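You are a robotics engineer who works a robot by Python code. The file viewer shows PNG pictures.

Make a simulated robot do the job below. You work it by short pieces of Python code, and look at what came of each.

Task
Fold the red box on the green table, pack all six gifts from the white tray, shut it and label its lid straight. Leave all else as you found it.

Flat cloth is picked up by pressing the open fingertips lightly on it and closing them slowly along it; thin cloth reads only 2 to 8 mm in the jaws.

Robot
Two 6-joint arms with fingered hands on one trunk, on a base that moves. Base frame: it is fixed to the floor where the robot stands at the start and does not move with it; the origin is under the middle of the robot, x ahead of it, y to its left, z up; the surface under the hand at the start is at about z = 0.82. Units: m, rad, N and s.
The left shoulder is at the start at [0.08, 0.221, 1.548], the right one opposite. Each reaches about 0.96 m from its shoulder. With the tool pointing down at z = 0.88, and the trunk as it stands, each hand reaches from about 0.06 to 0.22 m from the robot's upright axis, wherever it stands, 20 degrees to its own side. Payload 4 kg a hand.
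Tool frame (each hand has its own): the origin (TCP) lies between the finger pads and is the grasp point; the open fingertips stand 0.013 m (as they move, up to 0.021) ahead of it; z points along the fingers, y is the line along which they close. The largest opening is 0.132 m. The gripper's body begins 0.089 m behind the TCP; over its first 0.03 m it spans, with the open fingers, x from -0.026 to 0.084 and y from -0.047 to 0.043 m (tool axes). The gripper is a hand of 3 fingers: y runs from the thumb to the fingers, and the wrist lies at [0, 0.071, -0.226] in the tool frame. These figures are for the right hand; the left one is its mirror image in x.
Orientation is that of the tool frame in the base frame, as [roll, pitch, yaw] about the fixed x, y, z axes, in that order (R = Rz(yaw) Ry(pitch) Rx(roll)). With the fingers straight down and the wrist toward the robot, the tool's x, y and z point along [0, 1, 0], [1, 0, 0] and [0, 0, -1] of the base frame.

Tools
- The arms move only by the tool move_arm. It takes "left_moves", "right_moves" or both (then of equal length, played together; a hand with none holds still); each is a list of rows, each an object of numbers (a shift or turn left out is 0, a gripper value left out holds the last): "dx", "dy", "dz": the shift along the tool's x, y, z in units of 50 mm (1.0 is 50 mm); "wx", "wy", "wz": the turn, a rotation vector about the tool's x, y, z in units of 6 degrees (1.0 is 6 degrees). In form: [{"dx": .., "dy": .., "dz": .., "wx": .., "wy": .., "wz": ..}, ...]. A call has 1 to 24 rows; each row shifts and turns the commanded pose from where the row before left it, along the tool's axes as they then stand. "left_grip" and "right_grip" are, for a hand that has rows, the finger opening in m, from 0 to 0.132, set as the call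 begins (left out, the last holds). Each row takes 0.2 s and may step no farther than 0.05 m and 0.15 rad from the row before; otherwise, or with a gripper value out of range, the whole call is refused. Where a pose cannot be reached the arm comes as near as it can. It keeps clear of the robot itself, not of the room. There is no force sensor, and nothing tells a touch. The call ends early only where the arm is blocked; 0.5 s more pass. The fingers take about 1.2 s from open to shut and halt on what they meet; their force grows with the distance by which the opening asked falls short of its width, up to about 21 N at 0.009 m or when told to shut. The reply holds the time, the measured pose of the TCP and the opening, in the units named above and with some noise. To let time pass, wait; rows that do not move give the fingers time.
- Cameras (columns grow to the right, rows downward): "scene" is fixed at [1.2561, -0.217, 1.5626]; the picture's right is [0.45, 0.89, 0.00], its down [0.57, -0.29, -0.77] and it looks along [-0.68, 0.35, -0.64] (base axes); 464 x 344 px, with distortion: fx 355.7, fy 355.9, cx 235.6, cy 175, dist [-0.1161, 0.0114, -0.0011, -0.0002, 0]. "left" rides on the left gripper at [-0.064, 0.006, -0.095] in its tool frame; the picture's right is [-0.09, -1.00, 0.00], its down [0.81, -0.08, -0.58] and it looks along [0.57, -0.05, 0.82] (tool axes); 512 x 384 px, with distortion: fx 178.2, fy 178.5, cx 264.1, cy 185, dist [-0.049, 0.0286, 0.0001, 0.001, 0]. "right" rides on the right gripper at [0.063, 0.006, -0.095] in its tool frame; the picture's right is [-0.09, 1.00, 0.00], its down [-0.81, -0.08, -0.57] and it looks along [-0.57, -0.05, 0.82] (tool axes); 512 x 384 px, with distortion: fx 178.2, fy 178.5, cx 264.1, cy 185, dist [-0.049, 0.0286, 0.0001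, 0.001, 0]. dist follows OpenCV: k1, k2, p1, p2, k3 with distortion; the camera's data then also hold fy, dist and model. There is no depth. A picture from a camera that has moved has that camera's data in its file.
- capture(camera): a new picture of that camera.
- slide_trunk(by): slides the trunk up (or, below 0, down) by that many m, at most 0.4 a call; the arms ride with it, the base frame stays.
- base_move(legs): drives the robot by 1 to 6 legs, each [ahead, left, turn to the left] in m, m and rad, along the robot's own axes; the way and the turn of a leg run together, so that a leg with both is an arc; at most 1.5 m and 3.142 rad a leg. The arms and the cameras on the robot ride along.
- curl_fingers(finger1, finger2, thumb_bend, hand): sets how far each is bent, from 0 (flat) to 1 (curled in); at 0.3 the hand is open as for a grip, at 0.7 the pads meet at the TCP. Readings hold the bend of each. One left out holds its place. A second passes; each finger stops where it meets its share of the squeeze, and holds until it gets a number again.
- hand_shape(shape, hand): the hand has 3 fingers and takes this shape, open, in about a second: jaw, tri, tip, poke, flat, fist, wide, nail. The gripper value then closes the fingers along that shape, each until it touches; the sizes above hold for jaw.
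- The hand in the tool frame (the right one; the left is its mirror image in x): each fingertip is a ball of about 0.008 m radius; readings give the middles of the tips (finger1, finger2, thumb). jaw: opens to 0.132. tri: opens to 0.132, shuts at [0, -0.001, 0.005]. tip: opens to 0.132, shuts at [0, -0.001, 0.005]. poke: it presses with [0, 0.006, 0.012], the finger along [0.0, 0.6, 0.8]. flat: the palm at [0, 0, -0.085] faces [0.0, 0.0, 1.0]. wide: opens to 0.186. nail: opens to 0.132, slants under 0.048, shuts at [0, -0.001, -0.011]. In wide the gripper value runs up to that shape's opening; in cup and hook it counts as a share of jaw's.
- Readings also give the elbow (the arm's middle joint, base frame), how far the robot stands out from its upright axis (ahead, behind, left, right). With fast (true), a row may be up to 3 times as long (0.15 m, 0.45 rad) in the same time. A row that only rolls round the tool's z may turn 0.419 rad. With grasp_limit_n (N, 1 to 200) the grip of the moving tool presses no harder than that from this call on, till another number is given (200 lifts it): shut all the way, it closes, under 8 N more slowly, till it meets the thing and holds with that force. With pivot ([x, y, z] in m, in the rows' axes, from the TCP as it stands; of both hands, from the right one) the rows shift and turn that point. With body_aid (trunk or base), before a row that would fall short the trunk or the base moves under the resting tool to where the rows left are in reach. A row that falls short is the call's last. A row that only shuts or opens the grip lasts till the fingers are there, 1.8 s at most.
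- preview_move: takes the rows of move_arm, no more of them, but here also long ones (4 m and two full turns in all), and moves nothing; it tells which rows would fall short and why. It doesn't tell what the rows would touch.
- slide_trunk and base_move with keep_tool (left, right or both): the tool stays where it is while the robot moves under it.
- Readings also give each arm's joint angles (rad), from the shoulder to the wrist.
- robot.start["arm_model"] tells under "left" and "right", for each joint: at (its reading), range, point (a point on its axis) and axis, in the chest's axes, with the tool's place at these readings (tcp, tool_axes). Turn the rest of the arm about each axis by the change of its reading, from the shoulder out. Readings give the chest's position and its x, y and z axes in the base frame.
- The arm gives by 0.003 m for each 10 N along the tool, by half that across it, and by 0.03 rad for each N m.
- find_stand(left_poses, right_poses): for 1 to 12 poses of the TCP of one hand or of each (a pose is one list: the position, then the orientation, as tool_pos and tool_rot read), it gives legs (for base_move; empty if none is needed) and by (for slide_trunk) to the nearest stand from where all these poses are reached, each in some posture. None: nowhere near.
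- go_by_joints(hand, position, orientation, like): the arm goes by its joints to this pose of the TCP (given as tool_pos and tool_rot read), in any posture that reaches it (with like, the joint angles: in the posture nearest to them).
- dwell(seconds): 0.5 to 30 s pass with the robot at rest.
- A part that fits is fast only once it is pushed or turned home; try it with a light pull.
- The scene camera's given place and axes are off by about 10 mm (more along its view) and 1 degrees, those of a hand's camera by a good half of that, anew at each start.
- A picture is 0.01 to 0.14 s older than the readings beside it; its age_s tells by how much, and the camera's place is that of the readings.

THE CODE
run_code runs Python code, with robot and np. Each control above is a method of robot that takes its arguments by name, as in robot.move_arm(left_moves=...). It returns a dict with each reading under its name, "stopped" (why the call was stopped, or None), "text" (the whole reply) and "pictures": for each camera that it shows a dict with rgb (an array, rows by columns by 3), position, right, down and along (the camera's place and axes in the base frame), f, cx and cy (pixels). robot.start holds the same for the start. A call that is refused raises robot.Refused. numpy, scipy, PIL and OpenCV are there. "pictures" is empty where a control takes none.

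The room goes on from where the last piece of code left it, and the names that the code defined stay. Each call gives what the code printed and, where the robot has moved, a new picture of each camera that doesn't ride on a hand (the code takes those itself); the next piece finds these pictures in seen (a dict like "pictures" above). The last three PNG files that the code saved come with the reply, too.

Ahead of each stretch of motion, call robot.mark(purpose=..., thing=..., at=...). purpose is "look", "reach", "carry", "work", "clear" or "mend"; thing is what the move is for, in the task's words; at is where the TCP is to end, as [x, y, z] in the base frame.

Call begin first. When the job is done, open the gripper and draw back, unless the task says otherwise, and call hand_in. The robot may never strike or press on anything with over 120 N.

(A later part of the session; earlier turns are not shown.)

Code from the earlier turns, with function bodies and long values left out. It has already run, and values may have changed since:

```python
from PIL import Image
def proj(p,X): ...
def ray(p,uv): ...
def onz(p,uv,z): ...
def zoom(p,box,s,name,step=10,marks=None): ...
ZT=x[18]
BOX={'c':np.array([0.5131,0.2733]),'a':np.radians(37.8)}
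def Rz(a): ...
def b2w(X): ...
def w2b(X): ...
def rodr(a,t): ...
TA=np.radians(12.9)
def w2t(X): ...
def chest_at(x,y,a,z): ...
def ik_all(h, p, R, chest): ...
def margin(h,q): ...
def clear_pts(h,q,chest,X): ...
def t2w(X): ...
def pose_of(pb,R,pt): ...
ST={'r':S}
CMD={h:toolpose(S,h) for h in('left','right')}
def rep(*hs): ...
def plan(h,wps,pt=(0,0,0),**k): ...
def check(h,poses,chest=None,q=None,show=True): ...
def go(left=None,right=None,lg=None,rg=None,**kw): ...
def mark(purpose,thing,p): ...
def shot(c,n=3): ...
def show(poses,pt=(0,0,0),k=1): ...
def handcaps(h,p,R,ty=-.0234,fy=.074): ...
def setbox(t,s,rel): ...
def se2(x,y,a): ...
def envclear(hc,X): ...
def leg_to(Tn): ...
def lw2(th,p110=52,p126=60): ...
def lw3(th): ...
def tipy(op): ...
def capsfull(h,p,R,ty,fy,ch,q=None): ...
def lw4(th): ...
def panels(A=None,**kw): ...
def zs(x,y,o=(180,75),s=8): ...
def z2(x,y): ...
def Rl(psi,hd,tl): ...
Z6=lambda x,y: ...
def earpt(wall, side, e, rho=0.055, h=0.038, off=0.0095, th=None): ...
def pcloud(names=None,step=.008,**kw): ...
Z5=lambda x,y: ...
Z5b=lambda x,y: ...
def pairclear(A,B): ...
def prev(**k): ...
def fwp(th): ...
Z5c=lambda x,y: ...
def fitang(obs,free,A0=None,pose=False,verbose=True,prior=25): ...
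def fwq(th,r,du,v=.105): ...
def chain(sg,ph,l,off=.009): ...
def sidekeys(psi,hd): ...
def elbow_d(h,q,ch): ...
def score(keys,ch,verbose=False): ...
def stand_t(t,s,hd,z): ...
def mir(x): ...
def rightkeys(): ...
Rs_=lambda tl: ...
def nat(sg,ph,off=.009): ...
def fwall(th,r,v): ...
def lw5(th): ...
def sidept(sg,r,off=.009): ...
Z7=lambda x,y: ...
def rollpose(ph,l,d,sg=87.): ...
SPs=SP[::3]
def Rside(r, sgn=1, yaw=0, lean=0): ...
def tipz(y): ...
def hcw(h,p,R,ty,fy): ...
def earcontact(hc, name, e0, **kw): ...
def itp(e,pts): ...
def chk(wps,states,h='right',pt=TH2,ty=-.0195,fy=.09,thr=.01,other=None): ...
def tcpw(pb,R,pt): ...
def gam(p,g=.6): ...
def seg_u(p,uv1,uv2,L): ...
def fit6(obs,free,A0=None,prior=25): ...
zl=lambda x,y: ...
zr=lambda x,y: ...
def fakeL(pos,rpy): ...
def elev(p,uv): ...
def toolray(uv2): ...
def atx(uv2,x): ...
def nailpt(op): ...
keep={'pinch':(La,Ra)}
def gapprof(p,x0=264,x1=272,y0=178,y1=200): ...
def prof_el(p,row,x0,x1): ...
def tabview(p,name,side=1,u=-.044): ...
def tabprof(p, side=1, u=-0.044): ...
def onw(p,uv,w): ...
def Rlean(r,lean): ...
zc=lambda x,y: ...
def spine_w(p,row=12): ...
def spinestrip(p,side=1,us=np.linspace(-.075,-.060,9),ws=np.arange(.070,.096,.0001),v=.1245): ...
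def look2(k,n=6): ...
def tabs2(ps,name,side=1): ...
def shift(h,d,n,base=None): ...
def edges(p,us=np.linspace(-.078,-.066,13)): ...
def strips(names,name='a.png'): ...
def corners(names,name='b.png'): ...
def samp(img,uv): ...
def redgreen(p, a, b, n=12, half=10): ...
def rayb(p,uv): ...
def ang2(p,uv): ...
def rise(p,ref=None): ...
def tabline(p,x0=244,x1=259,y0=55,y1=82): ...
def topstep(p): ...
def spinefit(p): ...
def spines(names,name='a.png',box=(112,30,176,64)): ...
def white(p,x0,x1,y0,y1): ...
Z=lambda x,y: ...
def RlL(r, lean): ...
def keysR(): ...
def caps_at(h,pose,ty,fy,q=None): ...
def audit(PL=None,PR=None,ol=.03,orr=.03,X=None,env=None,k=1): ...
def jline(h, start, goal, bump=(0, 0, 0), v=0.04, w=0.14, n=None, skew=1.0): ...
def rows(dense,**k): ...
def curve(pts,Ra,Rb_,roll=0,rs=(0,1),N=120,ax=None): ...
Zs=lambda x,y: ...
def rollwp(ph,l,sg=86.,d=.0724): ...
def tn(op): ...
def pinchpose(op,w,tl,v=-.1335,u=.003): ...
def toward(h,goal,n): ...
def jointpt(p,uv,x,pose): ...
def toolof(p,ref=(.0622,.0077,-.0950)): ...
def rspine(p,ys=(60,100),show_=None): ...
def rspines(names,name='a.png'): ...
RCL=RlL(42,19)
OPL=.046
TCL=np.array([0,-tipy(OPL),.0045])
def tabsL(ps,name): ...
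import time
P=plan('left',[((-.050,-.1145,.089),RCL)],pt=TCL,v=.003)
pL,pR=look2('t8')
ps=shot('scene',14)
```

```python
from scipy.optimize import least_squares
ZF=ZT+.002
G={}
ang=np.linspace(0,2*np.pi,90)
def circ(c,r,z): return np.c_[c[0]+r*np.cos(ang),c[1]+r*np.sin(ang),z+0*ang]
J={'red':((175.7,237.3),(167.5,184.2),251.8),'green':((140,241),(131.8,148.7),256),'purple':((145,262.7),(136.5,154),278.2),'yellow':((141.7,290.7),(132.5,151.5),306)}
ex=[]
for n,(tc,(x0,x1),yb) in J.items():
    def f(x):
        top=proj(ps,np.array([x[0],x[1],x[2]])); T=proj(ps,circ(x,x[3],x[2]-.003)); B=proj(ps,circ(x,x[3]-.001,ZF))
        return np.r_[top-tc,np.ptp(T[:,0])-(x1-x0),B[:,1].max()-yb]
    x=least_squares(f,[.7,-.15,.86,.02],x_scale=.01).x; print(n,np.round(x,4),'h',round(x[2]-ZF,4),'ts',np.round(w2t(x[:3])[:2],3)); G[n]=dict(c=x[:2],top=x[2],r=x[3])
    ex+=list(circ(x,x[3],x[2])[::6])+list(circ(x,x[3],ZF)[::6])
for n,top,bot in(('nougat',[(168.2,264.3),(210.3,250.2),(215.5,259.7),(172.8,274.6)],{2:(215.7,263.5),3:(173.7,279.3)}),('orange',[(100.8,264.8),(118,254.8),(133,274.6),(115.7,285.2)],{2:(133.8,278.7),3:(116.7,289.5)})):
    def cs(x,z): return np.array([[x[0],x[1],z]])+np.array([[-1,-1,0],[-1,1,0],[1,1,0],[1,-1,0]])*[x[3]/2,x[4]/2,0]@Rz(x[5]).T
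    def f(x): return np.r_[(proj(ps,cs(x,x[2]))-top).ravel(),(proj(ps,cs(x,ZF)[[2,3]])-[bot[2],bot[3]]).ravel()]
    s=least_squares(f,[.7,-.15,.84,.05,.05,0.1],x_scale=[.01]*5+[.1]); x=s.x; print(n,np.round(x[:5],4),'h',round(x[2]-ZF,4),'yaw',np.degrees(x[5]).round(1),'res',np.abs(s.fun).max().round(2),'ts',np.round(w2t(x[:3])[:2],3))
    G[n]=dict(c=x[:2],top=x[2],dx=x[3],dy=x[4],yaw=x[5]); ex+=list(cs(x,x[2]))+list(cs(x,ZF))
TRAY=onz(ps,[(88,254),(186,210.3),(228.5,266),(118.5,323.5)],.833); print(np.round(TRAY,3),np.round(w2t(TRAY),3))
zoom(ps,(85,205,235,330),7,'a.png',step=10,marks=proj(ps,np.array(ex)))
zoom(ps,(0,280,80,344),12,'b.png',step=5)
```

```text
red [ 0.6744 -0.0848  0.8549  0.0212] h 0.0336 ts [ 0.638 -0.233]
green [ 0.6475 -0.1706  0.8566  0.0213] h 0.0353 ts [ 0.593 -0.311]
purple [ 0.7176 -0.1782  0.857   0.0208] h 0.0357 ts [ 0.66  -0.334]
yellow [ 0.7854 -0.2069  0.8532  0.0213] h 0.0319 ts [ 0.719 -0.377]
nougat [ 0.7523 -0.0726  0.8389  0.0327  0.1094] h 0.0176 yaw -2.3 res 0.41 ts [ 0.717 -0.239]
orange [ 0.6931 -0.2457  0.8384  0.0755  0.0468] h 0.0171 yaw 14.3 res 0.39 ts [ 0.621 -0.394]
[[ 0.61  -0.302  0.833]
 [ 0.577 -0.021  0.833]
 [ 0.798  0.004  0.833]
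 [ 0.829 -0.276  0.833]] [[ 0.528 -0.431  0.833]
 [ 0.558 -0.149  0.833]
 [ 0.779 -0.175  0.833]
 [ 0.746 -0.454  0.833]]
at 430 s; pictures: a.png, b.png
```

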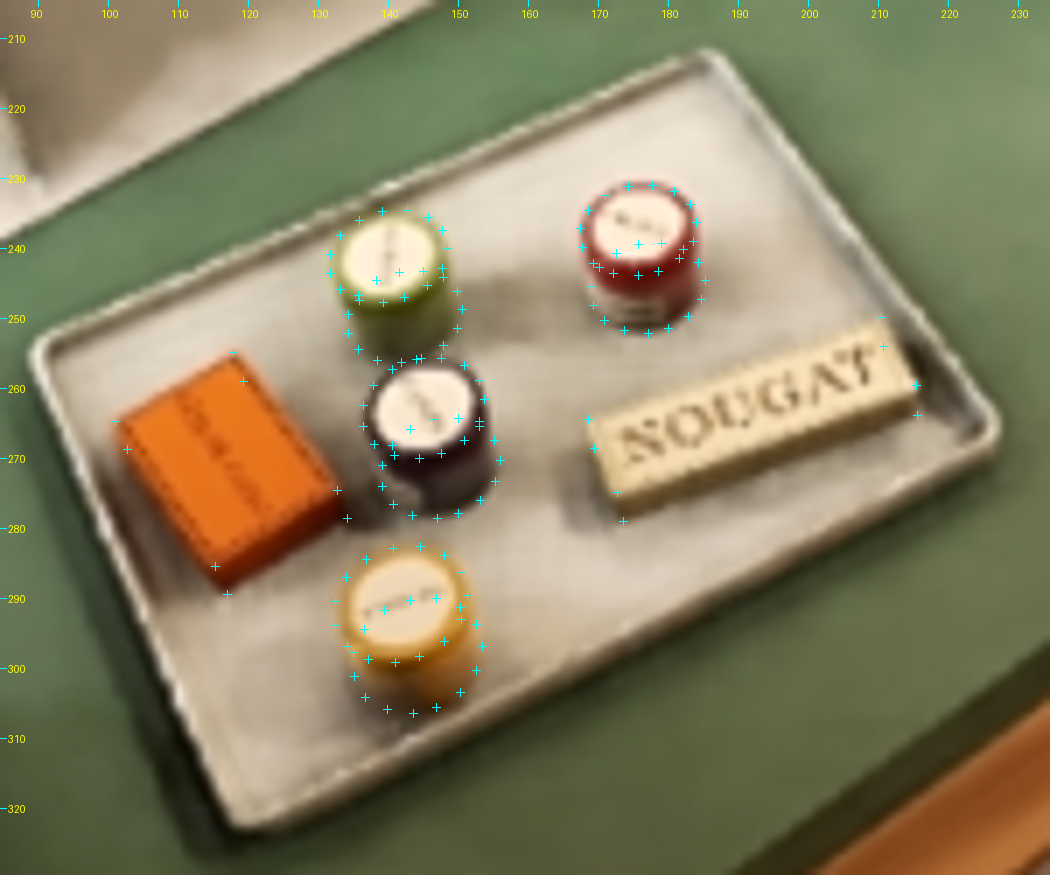

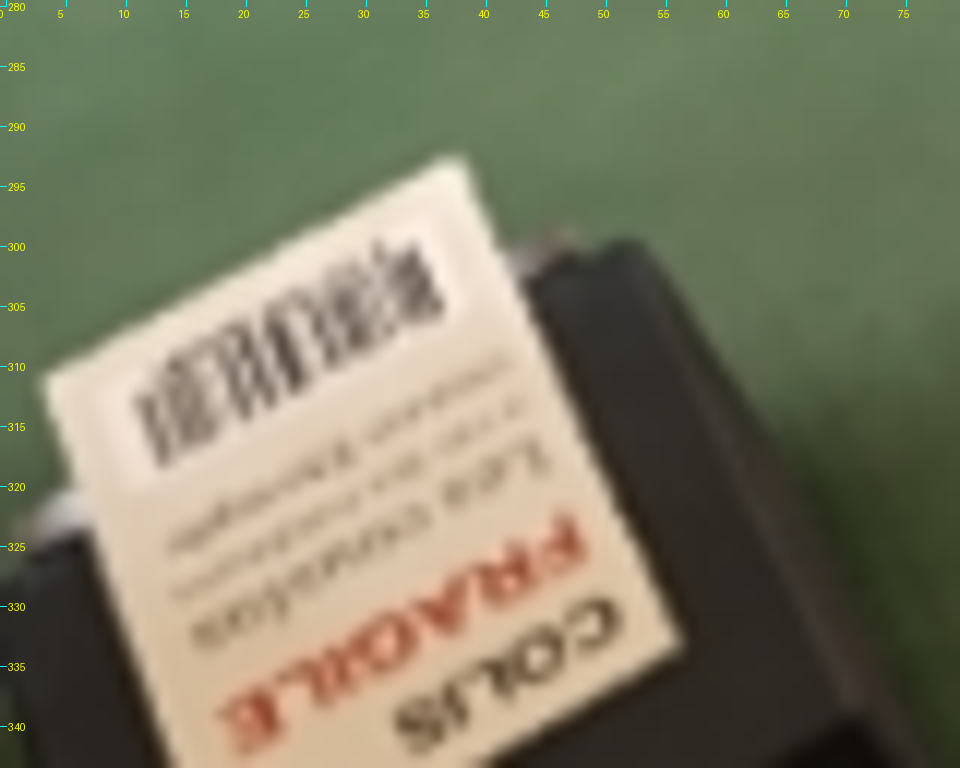

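```python
def Rg(psi,roll=0,tilt=0):
    # psi: table-frame direction (deg) from the thumb to the fingers; roll about y; tilt>0 leans z toward the thumb side
    a=TA+np.radians(psi); y=np.array([np.cos(a),np.sin(a),0]); z=np.array([0,0,-1.])
    return np.c_[np.cross(y,z),y,z]@rodr([1,0,0],np.radians(tilt))@rodr([0,1,0],np.radians(roll))
def qual(h,p,R,ch,X=None,ret=False):
    sol=ik_all(h,p,R,ch)
    if not sol: return (-1,None) if ret else -1
    q=sol[1]; w=min(margin(h,q),q[2]-.2,(elbow_d(h,q,ch)-.09)*10,abs(q[4]))
    if w>0: w=min(w,(clear_pts(h,q,ch,SPs if X is None else X)-.01)*10)
    return (w,q) if ret else w
import itertools
t0=time.time()
res=[]
nyaw=np.degrees(G['nougat']['yaw']-TA); oyaw=np.degrees(G['orange']['yaw']-TA); print(nyaw,oyaw)
for t,s,hd,z in itertools.product((.10,.16),(-.1,0,.1),(-30,-10,10),(1.5,1.58)):
    ch=stand_t(t,s,hd,z); row=[]
    for n in G:
        p=np.r_[G[n]['c'],ZT+(.033 if 'r' in G[n] else .018)]
        psis=(90,135,180,225,270) if 'r' in G[n] else ((180+nyaw,) if n=='nougat' else (180+oyaw,))
        row.append(max((round(qual('right',p,Rg(ps_,ro,ti),ch),2),ps_,ro) for ps_ in psis for ro in(-20,0,20) for ti in(0,)))
    res.append((min(r[0] for r in row),t,s,hd,z,row))
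    if time.time()-t0>200: break
for r in sorted(res,reverse=True)[:20]: print(r)
print(time.time()-t0)
```

```text
-15.223110865096672 1.442541028451303
(np.float64(0.17), 0.16, 0.1, 10, 1.58, [(np.float64(0.55), 90, 20), (np.float64(0.42), 90, 20), (np.float64(0.4), 270, 0), (np.float64(0.59), 180, 0), (np.float64(0.32), np.float64(164.77688913490334), 20), (np.float64(0.17), np.float64(181.4425410284513), -20)])
(np.float64(0.02), 0.1, 0.1, 10, 1.58, [(np.float64(0.47), 270, 0), (np.float64(0.49), 90, 20), (np.float64(0.56), 135, 20), (np.float64(0.51), 90, -20), (np.float64(0.49), np.float64(164.77688913490334), 20), (np.float64(0.02), np.float64(181.4425410284513), 0)])
(np.float64(-0.03), 0.1, -0.1, 10, 1.58, [(np.float64(0.46), 135, 20), (np.float64(0.42), 90, 20), (np.float64(0.54), 225, -20), (np.float64(0.54), 225, 0), (np.float64(0.34), np.float64(164.77688913490334), 0), (np.float64(-0.03), np.float64(181.4425410284513), 20)])
(np.float64(-0.04), 0.16, 0.1, -10, 1.58, [(np.float64(0.46), 270, 0), (np.float64(0.41), 90, 20), (np.float64(0.57), 90, 0), (np.float64(0.48), 90, -20), (np.float64(0.39), np.float64(164.77688913490334), -20), (np.float64(-0.04), np.float64(181.4425410284513), 0)])
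(np.float64(-0.04), 0.16, -0.1, 10, 1.58, [(np.float64(0.47), 270, -20), (np.float64(0.32), 270, -20), (np.float64(0.45), 90, 20), (np.float64(0.66), 135, 20), (np.float64(0.47), np.float64(164.77688913490334), 20), (np.float64(-0.04), np.float64(181.4425410284513), 20)])
(np.float64(-0.06), 0.16, -0.1, -30, 1.5, [(np.float64(0.33), 135, 20), (np.float64(0.35), 90, 20), (np.float64(0.31), 225, -20), (np.float64(0.3), 225, 0), (np.float64(0.13), np.float64(164.77688913490334), 0), (np.float64(-0.06), np.float64(181.4425410284513), 20)])
(np.float64(-0.06), 0.1, 0, 10, 1.58, [(np.float64(0.36), 225, -20), (np.float64(0.52), 90, 20), (np.float64(0.5), 270, 0), (np.float64(0.57), 135, 0), (np.float64(0.5), np.float64(164.77688913490334), 20), (np.float64(-0.06), np.float64(181.4425410284513), -20)])
(np.float64(-0.07), 0.1, -0.1, -10, 1.5, [(np.float64(0.14), 135, 20), (np.float64(0.16), 90, 20), (np.float64(0.13), 135, 20), (np.float64(0.21), 90, 0), (np.float64(0.14), np.float64(164.77688913490334), 20), (np.float64(-0.07), np.float64(181.4425410284513), 20)])
(np.float64(-0.08), 0.16, -0.1, -10, 1.5, [(np.float64(0.21), 90, 20), (np.float64(-0.06), 180, 0), (np.float64(0.31), 270, -20), (np.float64(0.43), 225, -20), (np.float64(0.01), np.float64(164.77688913490334), 20), (np.float64(-0.08), np.float64(181.4425410284513), 20)])
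(np.float64(-0.1), 0.16, 0.1, -30, 1.5, [(np.float64(0.32), 225, -20), (np.float64(0.34), 90, 20), (np.float64(0.3), 135, 20), (np.float64(0.21), 180, 20), (np.float64(0.33), np.float64(164.77688913490334), 20), (np.float64(-0.1), np.float64(181.4425410284513), -20)])
(np.float64(-0.1), 0.16, 0, -10, 1.58, [(np.float64(0.39), 135, 20), (np.float64(0.52), 90, 20), (np.float64(0.52), 135, 20), (np.float64(0.56), 135, 0), (np.float64(0.38), np.float64(164.77688913490334), 0), (np.float64(-0.1), np.float64(181.4425410284513), -20)])
(np.float64(-0.11), 0.16, 0, 10, 1.58, [(np.float64(0.41), 90, 20), (np.float64(0.32), 90, 20), (np.float64(0.59), 225, -20), (np.float64(0.71), 90, 0), (np.float64(0.34), np.float64(164.77688913490334), 20), (np.float64(-0.11), np.float64(181.4425410284513), -20)])
(np.float64(-0.11), 0.1, -0.1, 10, 1.5, [(np.float64(0.18), 90, 20), (np.float64(-0.11), 180, 0), (np.float64(0.25), 270, -20), (np.float64(0.34), 225, -20), (np.float64(-0.1), np.float64(164.77688913490334), 20), (np.float64(-0.09), np.float64(181.4425410284513), 20)])
(np.float64(-0.17), 0.1, -0.1, -10, 1.58, [(np.float64(0.39), 270, 0), (np.float64(0.23), 135, 20), (np.float64(0.26), 135, 0), (np.float64(0.31), 225, 20), (np.float64(0.01), np.float64(164.77688913490334), -20), (np.float64(-0.17), np.float64(181.4425410284513), -20)])
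(np.float64(-0.22), 0.1, 0.1, -10, 1.5, [(np.float64(0.16), 225, -20), (np.float64(0.2), 90, 20), (np.float64(0.13), 135, 20), (np.float64(0.41), 135, 0), (np.float64(0.14), np.float64(164.77688913490334), 20), (np.float64(-0.22), np.float64(181.4425410284513), -20)])
(np.float64(-0.27), 0.16, -0.1, -10, 1.58, [(np.float64(0.46), 90, 0), (np.float64(0.46), 270, -20), (np.float64(0.48), 135, 20), (np.float64(0.56), 225, 0), (np.float64(0.46), np.float64(164.77688913490334), 0), (np.float64(-0.27), np.float64(181.4425410284513), 0)])
(np.float64(-0.29), 0.16, -0.1, 10, 1.5, [(np.float64(-0.08), 180, -20), (np.float64(-0.1), 180, 0), (np.float64(-0.01), 180, 0), (np.float64(0.34), 90, 20), (np.float64(-0.29), np.float64(164.77688913490334), 20), (np.float64(-0.09), np.float64(181.4425410284513), 20)])
(np.float64(-0.29), 0.1, 0.1, 10, 1.5, [(np.float64(0.16), 270, -20), (np.float64(0.07), 270, -20), (np.float64(0.44), 90, 20), (np.float64(0.45), 225, 0), (np.float64(-0.14), np.float64(164.77688913490334), 0), (np.float64(-0.29), np.float64(181.4425410284513), -20)])
(np.float64(-0.31), 0.16, 0.1, 10, 1.5, [(np.float64(-0.03), 270, -20), (np.float64(-0.05), 270, -20), (np.float64(0.16), 225, -20), (np.float64(0.39), 90, 20), (np.float64(-0.09), np.float64(164.77688913490334), 0), (np.float64(-0.31), np.float64(181.4425410284513), -20)])
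(np.float64(-0.31), 0.16, 0.1, -10, 1.5, [(np.float64(0.21), 270, -20), (np.float64(0.1), 270, -20), (np.float64(0.45), 90, 20), (np.float64(0.4), 225, 0), (np.float64(-0.04), np.float64(164.77688913490334), 0), (np.float64(-0.31), np.float64(181.4425410284513), -20)])
26.4550461769104
at 430 s; pictures: none, as the robot has not moved
```

```python
BOX0=dict(BOX)
HG=np.array([.0824,0,.0825]); rad=np.radians
def lidax(th): return np.array([-np.cos(rad(th)),0,np.sin(rad(th))]),np.array([-np.sin(rad(th)),0,-np.cos(rad(th))])
def Ryz(y,z):
    z=np.array(z,float); z/=np.linalg.norm(z); y=np.array(y,float); y=y-z*(y@z); y/=np.linalg.norm(y); return Rz(BOX['a'])@np.c_[np.cross(y,z),y,z]
V_=np.array([0,1.,0])
def flappose(k,th,ph,ps_,be=55,a=.108,d=.048,sg=1,thh=None):
    A,N=lidax(th); ed=lambda x,N=N:k*V_*np.cos(rad(x))+N*np.sin(rad(x)); pt=HG+k*V_*.113+A*a+ed(ph)*d
    A2,N2=lidax(th if thh is None else thh); m=-k*V_*np.sin(rad(ps_))+N2*np.cos(rad(ps_))
    return pose_of(pt,Ryz(sg*m,-(A2*np.sin(rad(be))+ed(ps_,N2)*np.cos(rad(be)))),(0,0,.0045))
def tuckpt(th,ph,d,off=0,v=0):
    A,N=lidax(th); T,M=lidax(th-ph); return HG+A*.161+T*d-M*off+V_*v
def tuckpose(th,ph,el,ga,v,sg=-1,d=.058):
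    T,M=lidax(el); return pose_of(tuckpt(th,ph,d,0,v),Ryz(sg*M,-(T*np.cos(rad(ga))+V_*np.sin(rad(ga)))),(0,0,.0045))
def closekeys():
    K={}
    for k,h in((1,'left'),(-1,'right')):
        for i,s in enumerate(((90,0,15),(90,50,50),(90,95,75),(58,95,75))): K['f%s%d'%(h[0],i)]=(h,*flappose(k,*s))
    for i,s in enumerate(((90,0,70),(90,105,5))): K['t%d'%i]=('right',*tuckpose(*s,-15,-.03))
    Rs=Ryz([.5,-.5,.5],[.65,.2,-.7])
    for i,s in enumerate(((55,50),(24,105))): K['p%d'%i]=('right',*pose_of(tuckpt(*s,.05,.01),Rs,(0,0,.0045)))
    K['anch']=('left',*pose_of((.096,.04,.06),RlL(40,0),(0,-.009,.0045)))
    return K
def standbox(D,lat,hd,z):
    X=b2w([-D,lat,0]); return chest_at(X[0],X[1],BOX['a']+rad(hd),z),w2t(X)[:2]
t0=time.time()
for bp in[(.423,.287,-26.7),(.55,.22,0),(.6,.2,-10)]:
    setbox(*bp); K=closekeys(); out=[]
    for D,lat,hd,z in itertools.product((.4,.47,.54),(-.08,0,.08),(0,),(1.45,1.58)):
        ch,ts=standbox(D,lat,hd,z)
        if ts[0]>.17 or np.hypot(ts[0]-.28,ts[1]-.43)<.33: continue
        w={n:round(float(qual(h,p,R,ch)),2) for n,(h,p,R) in K.items()}; out.append((min(w.values()),D,lat,hd,z,np.round(ts,2).tolist(),w))
    print(bp)
    for o in sorted(out,key=lambda x:-x[0])[:4]: print('  ',o)
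BOX.update(BOX0); print(time.time()-t0)
```

```text
(0.423, 0.287, -26.7)
   (-0.13, 0.54, -0.08, 0, 1.58, [-0.1, 0.46], {'fl0': -0.13, 'fl1': 0.79, 'fl2': 0.83, 'fl3': 0.81, 'fr0': 0.3, 'fr1': 0.9, 'fr2': 0.61, 'fr3': 0.72, 't0': -0.11, 't1': 0.77, 'p0': 0.59, 'p1': 0.95, 'anch': 0.35})
   (-0.2, 0.54, 0, 0, 1.58, [-0.06, 0.53], {'fl0': 0.07, 'fl1': 0.85, 'fl2': 0.73, 'fl3': 0.92, 'fr0': 0.07, 'fr1': 0.85, 'fr2': 0.73, 'fr3': 0.92, 't0': -0.2, 't1': 0.71, 'p0': 0.5, 'p1': 0.86, 'anch': 0.37})
   (-0.26, 0.54, 0.08, 0, 1.58, [-0.02, 0.6], {'fl0': 0.3, 'fl1': 0.9, 'fl2': 0.61, 'fl3': 0.72, 'fr0': -0.13, 'fr1': 0.79, 'fr2': 0.83, 'fr3': 0.81, 't0': -0.26, 't1': 0.69, 'p0': 0.4, 'p1': 0.74, 'anch': 0.2})
   (-0.39, 0.54, -0.08, 0, 1.45, [-0.1, 0.46], {'fl0': 0.09, 'fl1': 0.52, 'fl2': 0.51, 'fl3': 0.6, 'fr0': 0.42, 'fr1': 0.58, 'fr2': 0.36, 'fr3': 0.65, 't0': -0.39, 't1': 0.61, 'p0': 0.23, 'p1': 0.59, 'anch': -0.03})
(0.55, 0.22, 0)
   (-0.13, 0.54, -0.08, 0, 1.58, [0.01, 0.14], {'fl0': -0.13, 'fl1': 0.79, 'fl2': 0.83, 'fl3': 0.81, 'fr0': 0.3, 'fr1': 0.87, 'fr2': 0.61, 'fr3': 0.72, 't0': -0.11, 't1': 0.77, 'p0': 0.59, 'p1': 0.95, 'anch': 0.35})
   (-0.19, 0.47, -0.08, 0, 1.58, [0.08, 0.14], {'fl0': -0.13, 'fl1': 0.67, 'fl2': 0.66, 'fl3': 0.7, 'fr0': 0.33, 'fr1': 0.73, 'fr2': 0.52, 'fr3': 0.55, 't0': -0.19, 't1': 0.83, 'p0': 0.58, 'p1': 0.94, 'anch': 0.38})
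   (-0.2, 0.54, 0, 0, 1.58, [0.01, 0.22], {'fl0': 0.07, 'fl1': 0.85, 'fl2': 0.73, 'fl3': 0.92, 'fr0': 0.07, 'fr1': 0.85, 'fr2': 0.73, 'fr3': 0.92, 't0': -0.2, 't1': 0.71, 'p0': 0.5, 'p1': 0.86, 'anch': 0.37})
   (-0.39, 0.54, -0.08, 0, 1.45, [0.01, 0.14], {'fl0': 0.09, 'fl1': 0.52, 'fl2': 0.51, 'fl3': 0.6, 'fr0': 0.12, 'fr1': 0.58, 'fr2': 0.36, 'fr3': 0.65, 't0': -0.39, 't1': 0.61, 'p0': 0.23, 'p1': 0.59, 'anch': -0.03})
(0.6, 0.2, -10)
1.0322070121765137
at 430 s; pictures: none, as the robot has not moved
```

```python
BOX.update(BOX0); XB=pcloud(None,.005)
def Rbx(psi,roll=0,tilt=0): return Rg(psi+np.degrees(BOX['a']-TA),roll,tilt)
def fit(u,v,w,psi,roll,tilt,op):
    p,R=pose_of((u,v,w),Rbx(psi,roll,tilt),(0,0,.0045)); hc=handcaps('right',p,R,-tipy(op),tipy(op)); return envclear(hc,XB)[0]-.0015
slots={'jL':(.003,.08,.032,.054),'jR':(.003,-.08,.032,.054),'bL':(.05,.036,.032,.054),'bR':(.05,-.036,.032,.054),'fL':(-.042,.036,.032,.054),'fR':(-.042,-.036,.032,.054),'nou':(.003,0,.017,.046),'or':(-.042,0,.017,.09),'or2':(.003,.06,.017,.06)}
for n,(u,v,w,op) in slots.items():
    print(n)
    for psi in(0,90,180,270):
        print('  ',psi,[int(1000*fit(u,v,w,psi,ro,0,op)) for ro in(-30,-20,-10,0,10,20,30)])
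print(np.round(Rz(-BOX['a'])@Rbx(90,20),2))
```

```text
jL
   0 [-37, -34, -47, -52, -52, -52, -52]
   90 [-13, -9, -9, -10, -13, -36, -38]
   180 [9, 9, 9, 9, 3, -6, -12]
   270 [-38, -59, -21, -9, -10, -10, -9]
jR
   0 [-52, -52, -52, -52, -47, -33, -37]
   90 [-9, -10, -10, -9, -22, -59, -38]
   180 [-12, -6, 3, 9, 9, 9, 9]
   270 [-38, -37, -17, -10, -9, -9, -13]
bL
   0 [-37, -37, -38, -38, -36, -38, -37]
   90 [7, 9, 3, -29, -53, -25, -17]
   180 [-18, -17, -17, -18, -17, -17, -17]
   270 [-14, -25, -53, -29, -16, -13, 7]
bR
   0 [-38, -38, -37, -37, -38, -38, -37]
   90 [7, 9, 3, -29, -53, -25, -16]
   180 [-17, -17, -17, -17, -17, -17, -18]
   270 [-14, -25, -53, -29, -16, -14, 7]
fL
   0 [-13, -9, -9, -8, -9, -8, -10]
   90 [-10, 0, 10, 12, 12, -15, -52]
   180 [-13, -10, -9, -10, -9, -10, -12]
   270 [-51, -15, 12, 13, 10, 0, -9]
fR
   0 [-9, -9, -9, -9, -8, -9, -8]
   90 [-9, 0, 10, 13, 12, -15, -51]
   180 [-12, -10, -9, -9, -9, -10, -13]
   270 [-52, -15, 12, 12, 10, 0, -10]
nou
   0 [-53, -52, -52, -52, -52, -52, -52]
   90 [-4, -1, 3, 5, -22, -58, -38]
   180 [-12, 1, 3, 5, 3, 1, 0]
   270 [-38, -58, -21, -7, 3, 1, 0]
or
   0 [-13, -10, -8, -8, -8, -10, -12]
   90 [-11, -4, 3, 5, 3, -15, -52]
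   180 [-13, -11, -11, -9, -11, -11, -11]
   270 [-51, -15, 3, 5, 3, -4, -12]
or2
   0 [-58, -53, -52, -52, -52, -52, -52]
   90 [-11, -11, -11, -11, -22, -57, -38]
   180 [0, 1, 3, 5, 3, 1, -6]
   270 [-38, -58, -21, -10, -12, -11, -11]
[[-0.94  0.   -0.34]
 [ 0.    1.    0.  ]
 [ 0.34  0.   -0.94]]
at 430 s; pictures: none, as the robot has not moved
```

```python
JN=['red','green','purple','yellow']
def pickq(ch):
    o={}
    for ro in(-10,0,10):
        o['nou',ro]=qual('right',np.r_[G['nougat']['c'],ZT+.018],Rg(180+nyaw,ro),ch)
        o['orL',ro]=qual('right',np.r_[G['orange']['c'],ZT+.018],Rg(180+oyaw,ro,-3),ch)
        o['orX',ro]=max(qual('right',np.r_[G['orange']['c'],ZT+.018],Rg(ps_+oyaw,ro),ch) for ps_ in(90,270))
    for n in JN:
        for ro in(-20,0): o[n,ro]=max(qual('right',np.r_[G[n]['c'],ZT+.036],Rg(ps_,ro),ch) for ps_ in(110,150,200,245))
    return o
def placeq(ch):
    f=lambda u,v,w,psi,ro: qual('right',*pose_of((u,v,w),Rbx(psi,ro),(0,0,.0045)),ch); o={}
    for ro in(-10,0,10):
        o['nou',ro]=f(.003,0,.017,180,ro); o['orL',ro]=max(f(-.042,0,.017,ps_,ro) for ps_ in(90,270))
    o['jL']=f(0,.08,.032,180,0); o['jR']=f(0,-.08,.032,180,0); o['bL']=f(.05,.036,.032,90,-20); o['bR']=f(.05,-.036,.032,90,-20)
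    o['fL']=max(f(-.044,.036,.032,ps_,0) for ps_ in(90,270))
    return o
t0=time.time(); PK={}
for st in itertools.product((.12,.17),(-.06,0,.06,.11),(-10,5,20),(1.585,)): PK[st]=pickq(stand_t(*st))
for st,o in PK.items(): print(st,{k:round(float(max(v for kk,v in o.items() if kk[0]==k)),2) for k in('nou','orL','orX')},[[round(float(o[n,r]),2) for r in(-20,0)] for n in JN])
print(time.time()-t0)
```

```text
(0.12, -0.06, -10, 1.585) {'nou': 0.32, 'orL': -0.06, 'orX': 0.31} [[0.13, 0.35], [0.34, -0.01], [0.42, 0.46], [0.33, 0.35]]
(0.12, -0.06, 5, 1.585) {'nou': 0.51, 'orL': -0.11, 'orX': 0.43} [[0.55, 0.19], [0.32, -0.07], [0.23, 0.29], [0.19, 0.55]]
(0.12, -0.06, 20, 1.585) {'nou': 0.31, 'orL': -0.07, 'orX': 0.37} [[0.45, 0.11], [0.25, -0.06], [0.5, 0.25], [0.49, 0.64]]
(0.12, 0, -10, 1.585) {'nou': 0.26, 'orL': 0.01, 'orX': 0.35} [[0.16, 0.3], [-0.06, -0.01], [0.08, 0.46], [0.41, 0.21]]
(0.12, 0, 5, 1.585) {'nou': 0.44, 'orL': -0.03, 'orX': 0.51} [[0.47, 0.16], [0.43, -0.03], [0.39, 0.38], [0.22, 0.58]]
(0.12, 0, 20, 1.585) {'nou': 0.31, 'orL': -0.0, 'orX': 0.39} [[0.52, 0.11], [0.39, -0.02], [0.35, 0.35], [0.2, 0.63]]
(0.12, 0.06, -10, 1.585) {'nou': 0.22, 'orL': 0.18, 'orX': 0.33} [[0.25, 0.3], [0.03, 0.08], [0.02, 0.5], [0.29, -1.0]]
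(0.12, 0.06, 5, 1.585) {'nou': 0.38, 'orL': 0.11, 'orX': 0.42} [[0.27, 0.19], [0.35, 0.04], [0.34, 0.55], [0.35, 0.35]]
(0.12, 0.06, 20, 1.585) {'nou': 0.18, 'orL': 0.13, 'orX': 0.54} [[0.48, 0.18], [0.38, 0.07], [0.52, 0.51], [0.4, 0.63]]
(0.12, 0.11, -10, 1.585) {'nou': 0.01, 'orL': 0.21, 'orX': 0.2} [[0.36, 0.39], [0.17, 0.19], [0.11, 0.41], [-1.0, -1.0]]
(0.12, 0.11, 5, 1.585) {'nou': 0.21, 'orL': 0.27, 'orX': 0.4} [[0.24, 0.28], [0.09, 0.12], [0.04, 0.4], [0.42, -0.08]]
(0.12, 0.11, 20, 1.585) {'nou': 0.35, 'orL': 0.29, 'orX': 0.49} [[0.38, 0.26], [0.23, 0.18], [0.1, 0.49], [0.43, 0.47]]
(0.17, -0.06, -10, 1.585) {'nou': 0.5, 'orL': -0.13, 'orX': 0.47} [[0.5, 0.23], [0.31, -0.05], [0.22, 0.3], [0.18, 0.5]]
(0.17, -0.06, 5, 1.585) {'nou': 0.34, 'orL': -0.13, 'orX': 0.37} [[0.43, 0.15], [0.21, -0.07], [0.55, 0.2], [0.59, 0.67]]
(0.17, -0.06, 20, 1.585) {'nou': 0.25, 'orL': -0.06, 'orX': 0.28} [[0.37, 0.11], [0.24, -0.02], [0.44, 0.24], [0.64, 0.6]]
(0.17, 0, -10, 1.585) {'nou': 0.49, 'orL': -0.06, 'orX': 0.52} [[0.43, 0.17], [0.42, -0.05], [0.36, 0.36], [0.22, 0.57]]
(0.17, 0, 5, 1.585) {'nou': 0.29, 'orL': -0.05, 'orX': 0.38} [[0.51, 0.11], [0.32, -0.02], [0.39, 0.31], [0.35, 0.59]]
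(0.17, 0, 20, 1.585) {'nou': 0.25, 'orL': 0.03, 'orX': 0.31} [[0.44, 0.12], [0.32, 0.02], [0.41, 0.32], [0.55, 0.6]]
(0.17, 0.06, -10, 1.585) {'nou': 0.46, 'orL': 0.07, 'orX': 0.4} [[0.24, 0.18], [0.37, 0.03], [0.37, 0.52], [0.32, 0.37]]
(0.17, 0.06, 5, 1.585) {'nou': 0.3, 'orL': 0.05, 'orX': 0.45} [[0.5, 0.15], [0.38, 0.02], [0.44, 0.42], [0.28, 0.7]]
(0.17, 0.06, 20, 1.585) {'nou': 0.21, 'orL': 0.16, 'orX': 0.44} [[0.39, 0.17], [0.29, 0.1], [0.49, 0.46], [0.42, 0.63]]
(0.17, 0.11, -10, 1.585) {'nou': 0.3, 'orL': 0.22, 'orX': 0.37} [[0.22, 0.26], [0.05, 0.09], [0.01, 0.39], [0.45, 0.02]]
(0.17, 0.11, 5, 1.585) {'nou': 0.22, 'orL': 0.18, 'orX': 0.6} [[0.48, 0.2], [0.4, 0.1], [0.42, 0.58], [0.47, 0.58]]
(0.17, 0.11, 20, 1.585) {'nou': 0.3, 'orL': 0.29, 'orX': 0.58} [[0.37, 0.26], [0.3, 0.18], [0.51, 0.48], [0.57, 0.73]]
9.196950197219849
at 430 s; pictures: none, as the robot has not moved
```

```python
def closekeys(be=50,p0=22,ga=-15,sg=-1):
    K={}
    for k,h in((1,'left'),(-1,'right')):
        for i,s in enumerate(((90,0,p0),(90,50,50),(90,95,75),(58,95,75))): K['f%s%d'%(h[0],i)]=(h,*flappose(k,*s,be=be))
    for i,s in enumerate(((85,0,58),(85,105,5))): K['t%d'%i]=('right',*tuckpose(*s,ga,-.03,sg))
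    Rs=Ryz([.5,-.5,.5],[.65,.2,-.7])
    for i,s in enumerate(((55,50),(24,105))): K['p%d'%i]=('right',*pose_of(tuckpt(*s,.05,.01),Rs,(0,0,.0045)))
    K['anch']=('left',*pose_of((.096,.04,.06),RlL(40,15),(0,-.009,.0045)))
    return K
t0=time.time(); st=(.13,.11,12,1.585); ch=stand_t(*st)
for bp in[(.423,.287,-26.7),(.5,.2,0),(.55,.15,0),(.55,.15,15),(.6,.1,0),(.6,.1,15),(.6,.17,10),(.66,.05,0),(.66,.1,10),(.66,.1,-10)]:
    setbox(*bp); o=placeq(ch)
    print(bp,{k:round(float(max(v for kk,v in o.items() if kk[0]==k)),2) for k in('nou','orL')},{k:round(float(o[k]),2) for k in('jL','jR','bL','bR','fL')})
    print('      close',{n:round(float(qual(h,p,R,ch)),2) for n,(h,p,R) in closekeys().items()})
BOX.update(BOX0); print(time.time()-t0)
```

```text
(0.423, 0.287, -26.7) {'nou': 0.68, 'orL': 0.41} {'jL': 0.37, 'jR': 0.48, 'bL': -1.0, 'bR': 0.11, 'fL': 0.14}
      close {'fl0': 0.31, 'fl1': -0.01, 'fl2': 0.17, 'fl3': -0.18, 'fr0': 0.4, 'fr1': -0.16, 'fr2': -0.39, 'fr3': -0.35, 't0': 0.13, 't1': 0.31, 'p0': 0.46, 'p1': 0.4, 'anch': 0.76}
(0.5, 0.2, 0) {'nou': 0.88, 'orL': 0.6} {'jL': 0.92, 'jR': 0.58, 'bL': 0.33, 'bR': 0.31, 'fL': 0.72}
      close {'fl0': -0.12, 'fl1': 0.49, 'fl2': 0.58, 'fl3': 0.62, 'fr0': 0.29, 'fr1': 0.35, 'fr2': 0.32, 'fr3': 0.06, 't0': -0.06, 't1': 0.71, 'p0': 0.4, 'p1': 0.74, 'anch': 0.65}
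(0.55, 0.15, 0) {'nou': 0.78, 'orL': 0.29} {'jL': 0.86, 'jR': 0.27, 'bL': 0.39, 'bR': 0.41, 'fL': 0.47}
      close {'fl0': 0.07, 'fl1': 0.69, 'fl2': 0.71, 'fl3': 0.77, 'fr0': 0.17, 'fr1': 0.4, 'fr2': 0.56, 'fr3': 0.23, 't0': -0.12, 't1': 0.64, 'p0': 0.37, 'p1': 0.45, 'anch': 0.5}
(0.55, 0.15, 15) {'nou': 0.69, 'orL': 0.39} {'jL': 0.82, 'jR': 0.19, 'bL': 0.5, 'bR': 0.57, 'fL': 0.42}
      close {'fl0': 0.43, 'fl1': 0.61, 'fl2': 0.5, 'fl3': 0.37, 'fr0': -0.08, 'fr1': 0.45, 'fr2': 0.6, 'fr3': 0.03, 't0': -0.18, 't1': 0.15, 'p0': 0.36, 'p1': -0.06, 'anch': 0.23}
(0.6, 0.1, 0) {'nou': 0.55, 'orL': 0.35} {'jL': 0.77, 'jR': 0.06, 'bL': 0.48, 'bR': 0.53, 'fL': 0.29}
      close {'fl0': 0.25, 'fl1': 0.77, 'fl2': 0.75, 'fl3': 0.81, 'fr0': 0.03, 'fr1': 0.33, 'fr2': 0.63, 'fr3': 0.05, 't0': -0.15, 't1': 0.19, 'p0': 0.38, 'p1': -0.06, 'anch': 0.4}
(0.6, 0.1, 15) {'nou': 0.45, 'orL': 0.5} {'jL': 0.64, 'jR': -0.07, 'bL': 0.6, 'bR': 0.55, 'fL': 0.34}
      close {'fl0': 0.67, 'fl1': 0.73, 'fl2': 0.46, 'fl3': 0.39, 'fr0': -0.08, 'fr1': 0.51, 'fr2': 0.55, 'fr3': -0.47, 't0': -0.2, 't1': -0.22, 'p0': 0.38, 'p1': -0.26, 'anch': 0.12}
(0.6, 0.17, 10) {'nou': 0.81, 'orL': 0.55} {'jL': 0.8, 'jR': 0.34, 'bL': 0.52, 'bR': 0.58, 'fL': 0.58}
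      close {'fl0': 0.26, 'fl1': 0.73, 'fl2': 0.7, 'fl3': 0.71, 'fr0': 0.08, 'fr1': 0.51, 'fr2': 0.71, 'fr3': 0.31, 't0': -0.14, 't1': 0.48, 'p0': 0.45, 'p1': 0.36, 'anch': 0.38}
(0.66, 0.05, 0) {'nou': 0.44, 'orL': 0.47} {'jL': 0.64, 'jR': 0.04, 'bL': 0.61, 'bR': 0.57, 'fL': 0.35}
      close {'fl0': 0.4, 'fl1': 0.8, 'fl2': 0.74, 'fl3': 0.81, 'fr0': -0.07, 'fr1': 0.5, 'fr2': 0.52, 'fr3': -0.29, 't0': -0.16, 't1': 0.03, 'p0': 0.45, 'p1': -0.04, 'anch': -1.0}
(0.66, 0.1, 10) {'nou': 0.59, 'orL': 0.6} {'jL': 0.65, 'jR': 0.03, 'bL': 0.57, 'bR': 0.73, 'fL': 0.42}
      close {'fl0': 0.55, 'fl1': 0.88, 'fl2': 0.63, 'fl3': 0.65, 'fr0': -0.12, 'fr1': 0.53, 'fr2': 0.55, 'fr3': -0.28, 't0': -0.16, 't1': 0.11, 'p0': 0.39, 'p1': 0.05, 'anch': 0.3}
(0.66, 0.1, -10) {'nou': 0.76, 'orL': 0.43} {'jL': 0.73, 'jR': 0.19, 'bL': 0.21, 'bR': 0.52, 'fL': 0.44}
      close {'fl0': -0.04, 'fl1': 0.66, 'fl2': 0.99, 'fl3': 0.78, 'fr0': 0.3, 'fr1': 0.5, 'fr2': 0.64, 'fr3': 0.3, 't0': -0.09, 't1': 0.44, 'p0': 0.49, 'p1': 0.35, 'anch': -1.0}
1.9816110134124756
at 430 s; pictures: none, as the robot has not moved
```

```python
STN=(.125,.11,5); BXN=(.585,.20,2)
X=t2w([STN[0],STN[1],0]); Tn=se2(X[0],X[1],TA+rad(STN[2])); Dr=Tn@np.linalg.inv(se2(*ST['r']['robot x, y, heading']))
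def app(D,pose): a=np.arctan2(D[1,0],D[0,0]); return Rz(a)@pose[0]+[D[0,2],D[1,2],0],Rz(a)@pose[1]
setbox(*BXN); Lrest=(b2w((-.05,.23,.225)),flappose(1,90,0,30,be=52)[1]); print(qual('left',*Lrest,stand_t(*STN,1.54),ret=True)); BOX.update(BOX0)
Lr0=app(np.linalg.inv(Dr),Lrest); print(np.round(w2b(Lr0[0])*1000),'box after ride',np.round(w2t(app(Dr,(np.r_[BOX['c'],0],np.eye(3)))[0]),3),leg_to(Tn))
l0=w2b(CMD['left'][0])
D=curve([l0,l0+[-.004,.004,.03],l0+[-.015,.06,.085],w2b(Lr0[0])],CMD['left'][1],Lr0[1],rs=(.15,1))
PL1=rows(D[:13],v=.015); PL2=rows(D[12:],v=.035); check('left',PL1+PL2); show(PL1); show(PL2)
audit(PL1+PL2,None,OPL,.036,k=2)
mark('clear','right wall of the red box',PL2[-1][0])
go(left=PL1); rep('left')
pL,pR=look2('t9')
tabsL([keep[k][0] for k in('t5','t8','t9')],'a.png'); zoom(gam(pL,.7),(200,0,456,200),4,'c.png',step=20)
a=[zoom(gam(keep[k][1],.8),(340,40,460,130),4,'tmp_.jpg',step=10) for k in('t8','t9')]; Image.fromarray(np.hstack(a)).save('b.png')
```

```text
(np.float64(-0.07166323573288302), array([ 0.6   , -0.2885,  2.1222,  0.644 , -1.159 , -3.0736]))
[-86. 120. 225.] box after ride [0.571 0.287 0.   ] [0.1686, -0.0715, 0.1514]
left 13 rows: ik err 0.0530 margin 0.00 max step 0.11 stand clear 0.323 (row 0) min|q6| 1.10 end q [ 0.62 -0.27  2.11  0.65 -1.17  3.  ]
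[[-83, -110, 97], [-85, -108, 111]]
[[-87, -102, 124], [-91, -87, 142], [-95, -64, 159], [-96, -42, 172], [-96, -19, 184], [-95, 4, 196], [-95, 29, 206], [-93, 55, 214], [-91, 83, 221], [-88, 107, 224], [-86, 120, 225]]
0 L (0.013, 'f1b') R  pair (0.02, 'th2', 'cam') stand 0.135 tbl -0.008 isl 0.236
2 L (0.025, 'f1b') R  pair (0.031, 'th2', 'cam') stand 0.135 tbl -0.008 isl 0.234
4 L (0.061, 'f1b') R  pair (0.068, 'th2', 'wrist') stand 0.135 tbl -0.008 isl 0.222
6 L (0.086, 'f1b') R  pair (0.098, 'th2', 'wrist') stand 0.135 tbl -0.008 isl 0.214
8 L (0.107, 'f1b') R  pair (0.124, 'f0b', 'wrist') stand 0.135 tbl -0.008 isl 0.211
10 L (0.122, 'f1b') R  pair (0.16, 'f0b', 'wrist') stand 0.135 tbl -0.008 isl 0.189
12 L (0.127, 'f1b') R  pair (0.19, 'f0b', 'wrist') stand 0.135 tbl -0.008 isl 0.163
left tcp(box) [ -83.9 -109.   112.3] err [ 0.9 -1.2  1.3] [-1.2  0.1 -0.2] open 0.0459 bend [0.56, 0.56, 0.56] q [ 0.2  -0.4   1.74  1.32 -1.14  2.21]
    tips(box) [[-108.9, -104.8, 91.3], [-114.0, -121.8, 106.7], [-52.7, -111.4, 120.9]] local [[-11.1, 30.5, 5.6], [12.4, 30.4, 5.5], [0.5, -32.2, 3.2]]
t 431.3 chest [-0.081, 0.1634, 1.5401] base [-0.0832, 0.1651, 0.161]
at 431 s; pictures: scene, a.png, c.png, b.png
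```

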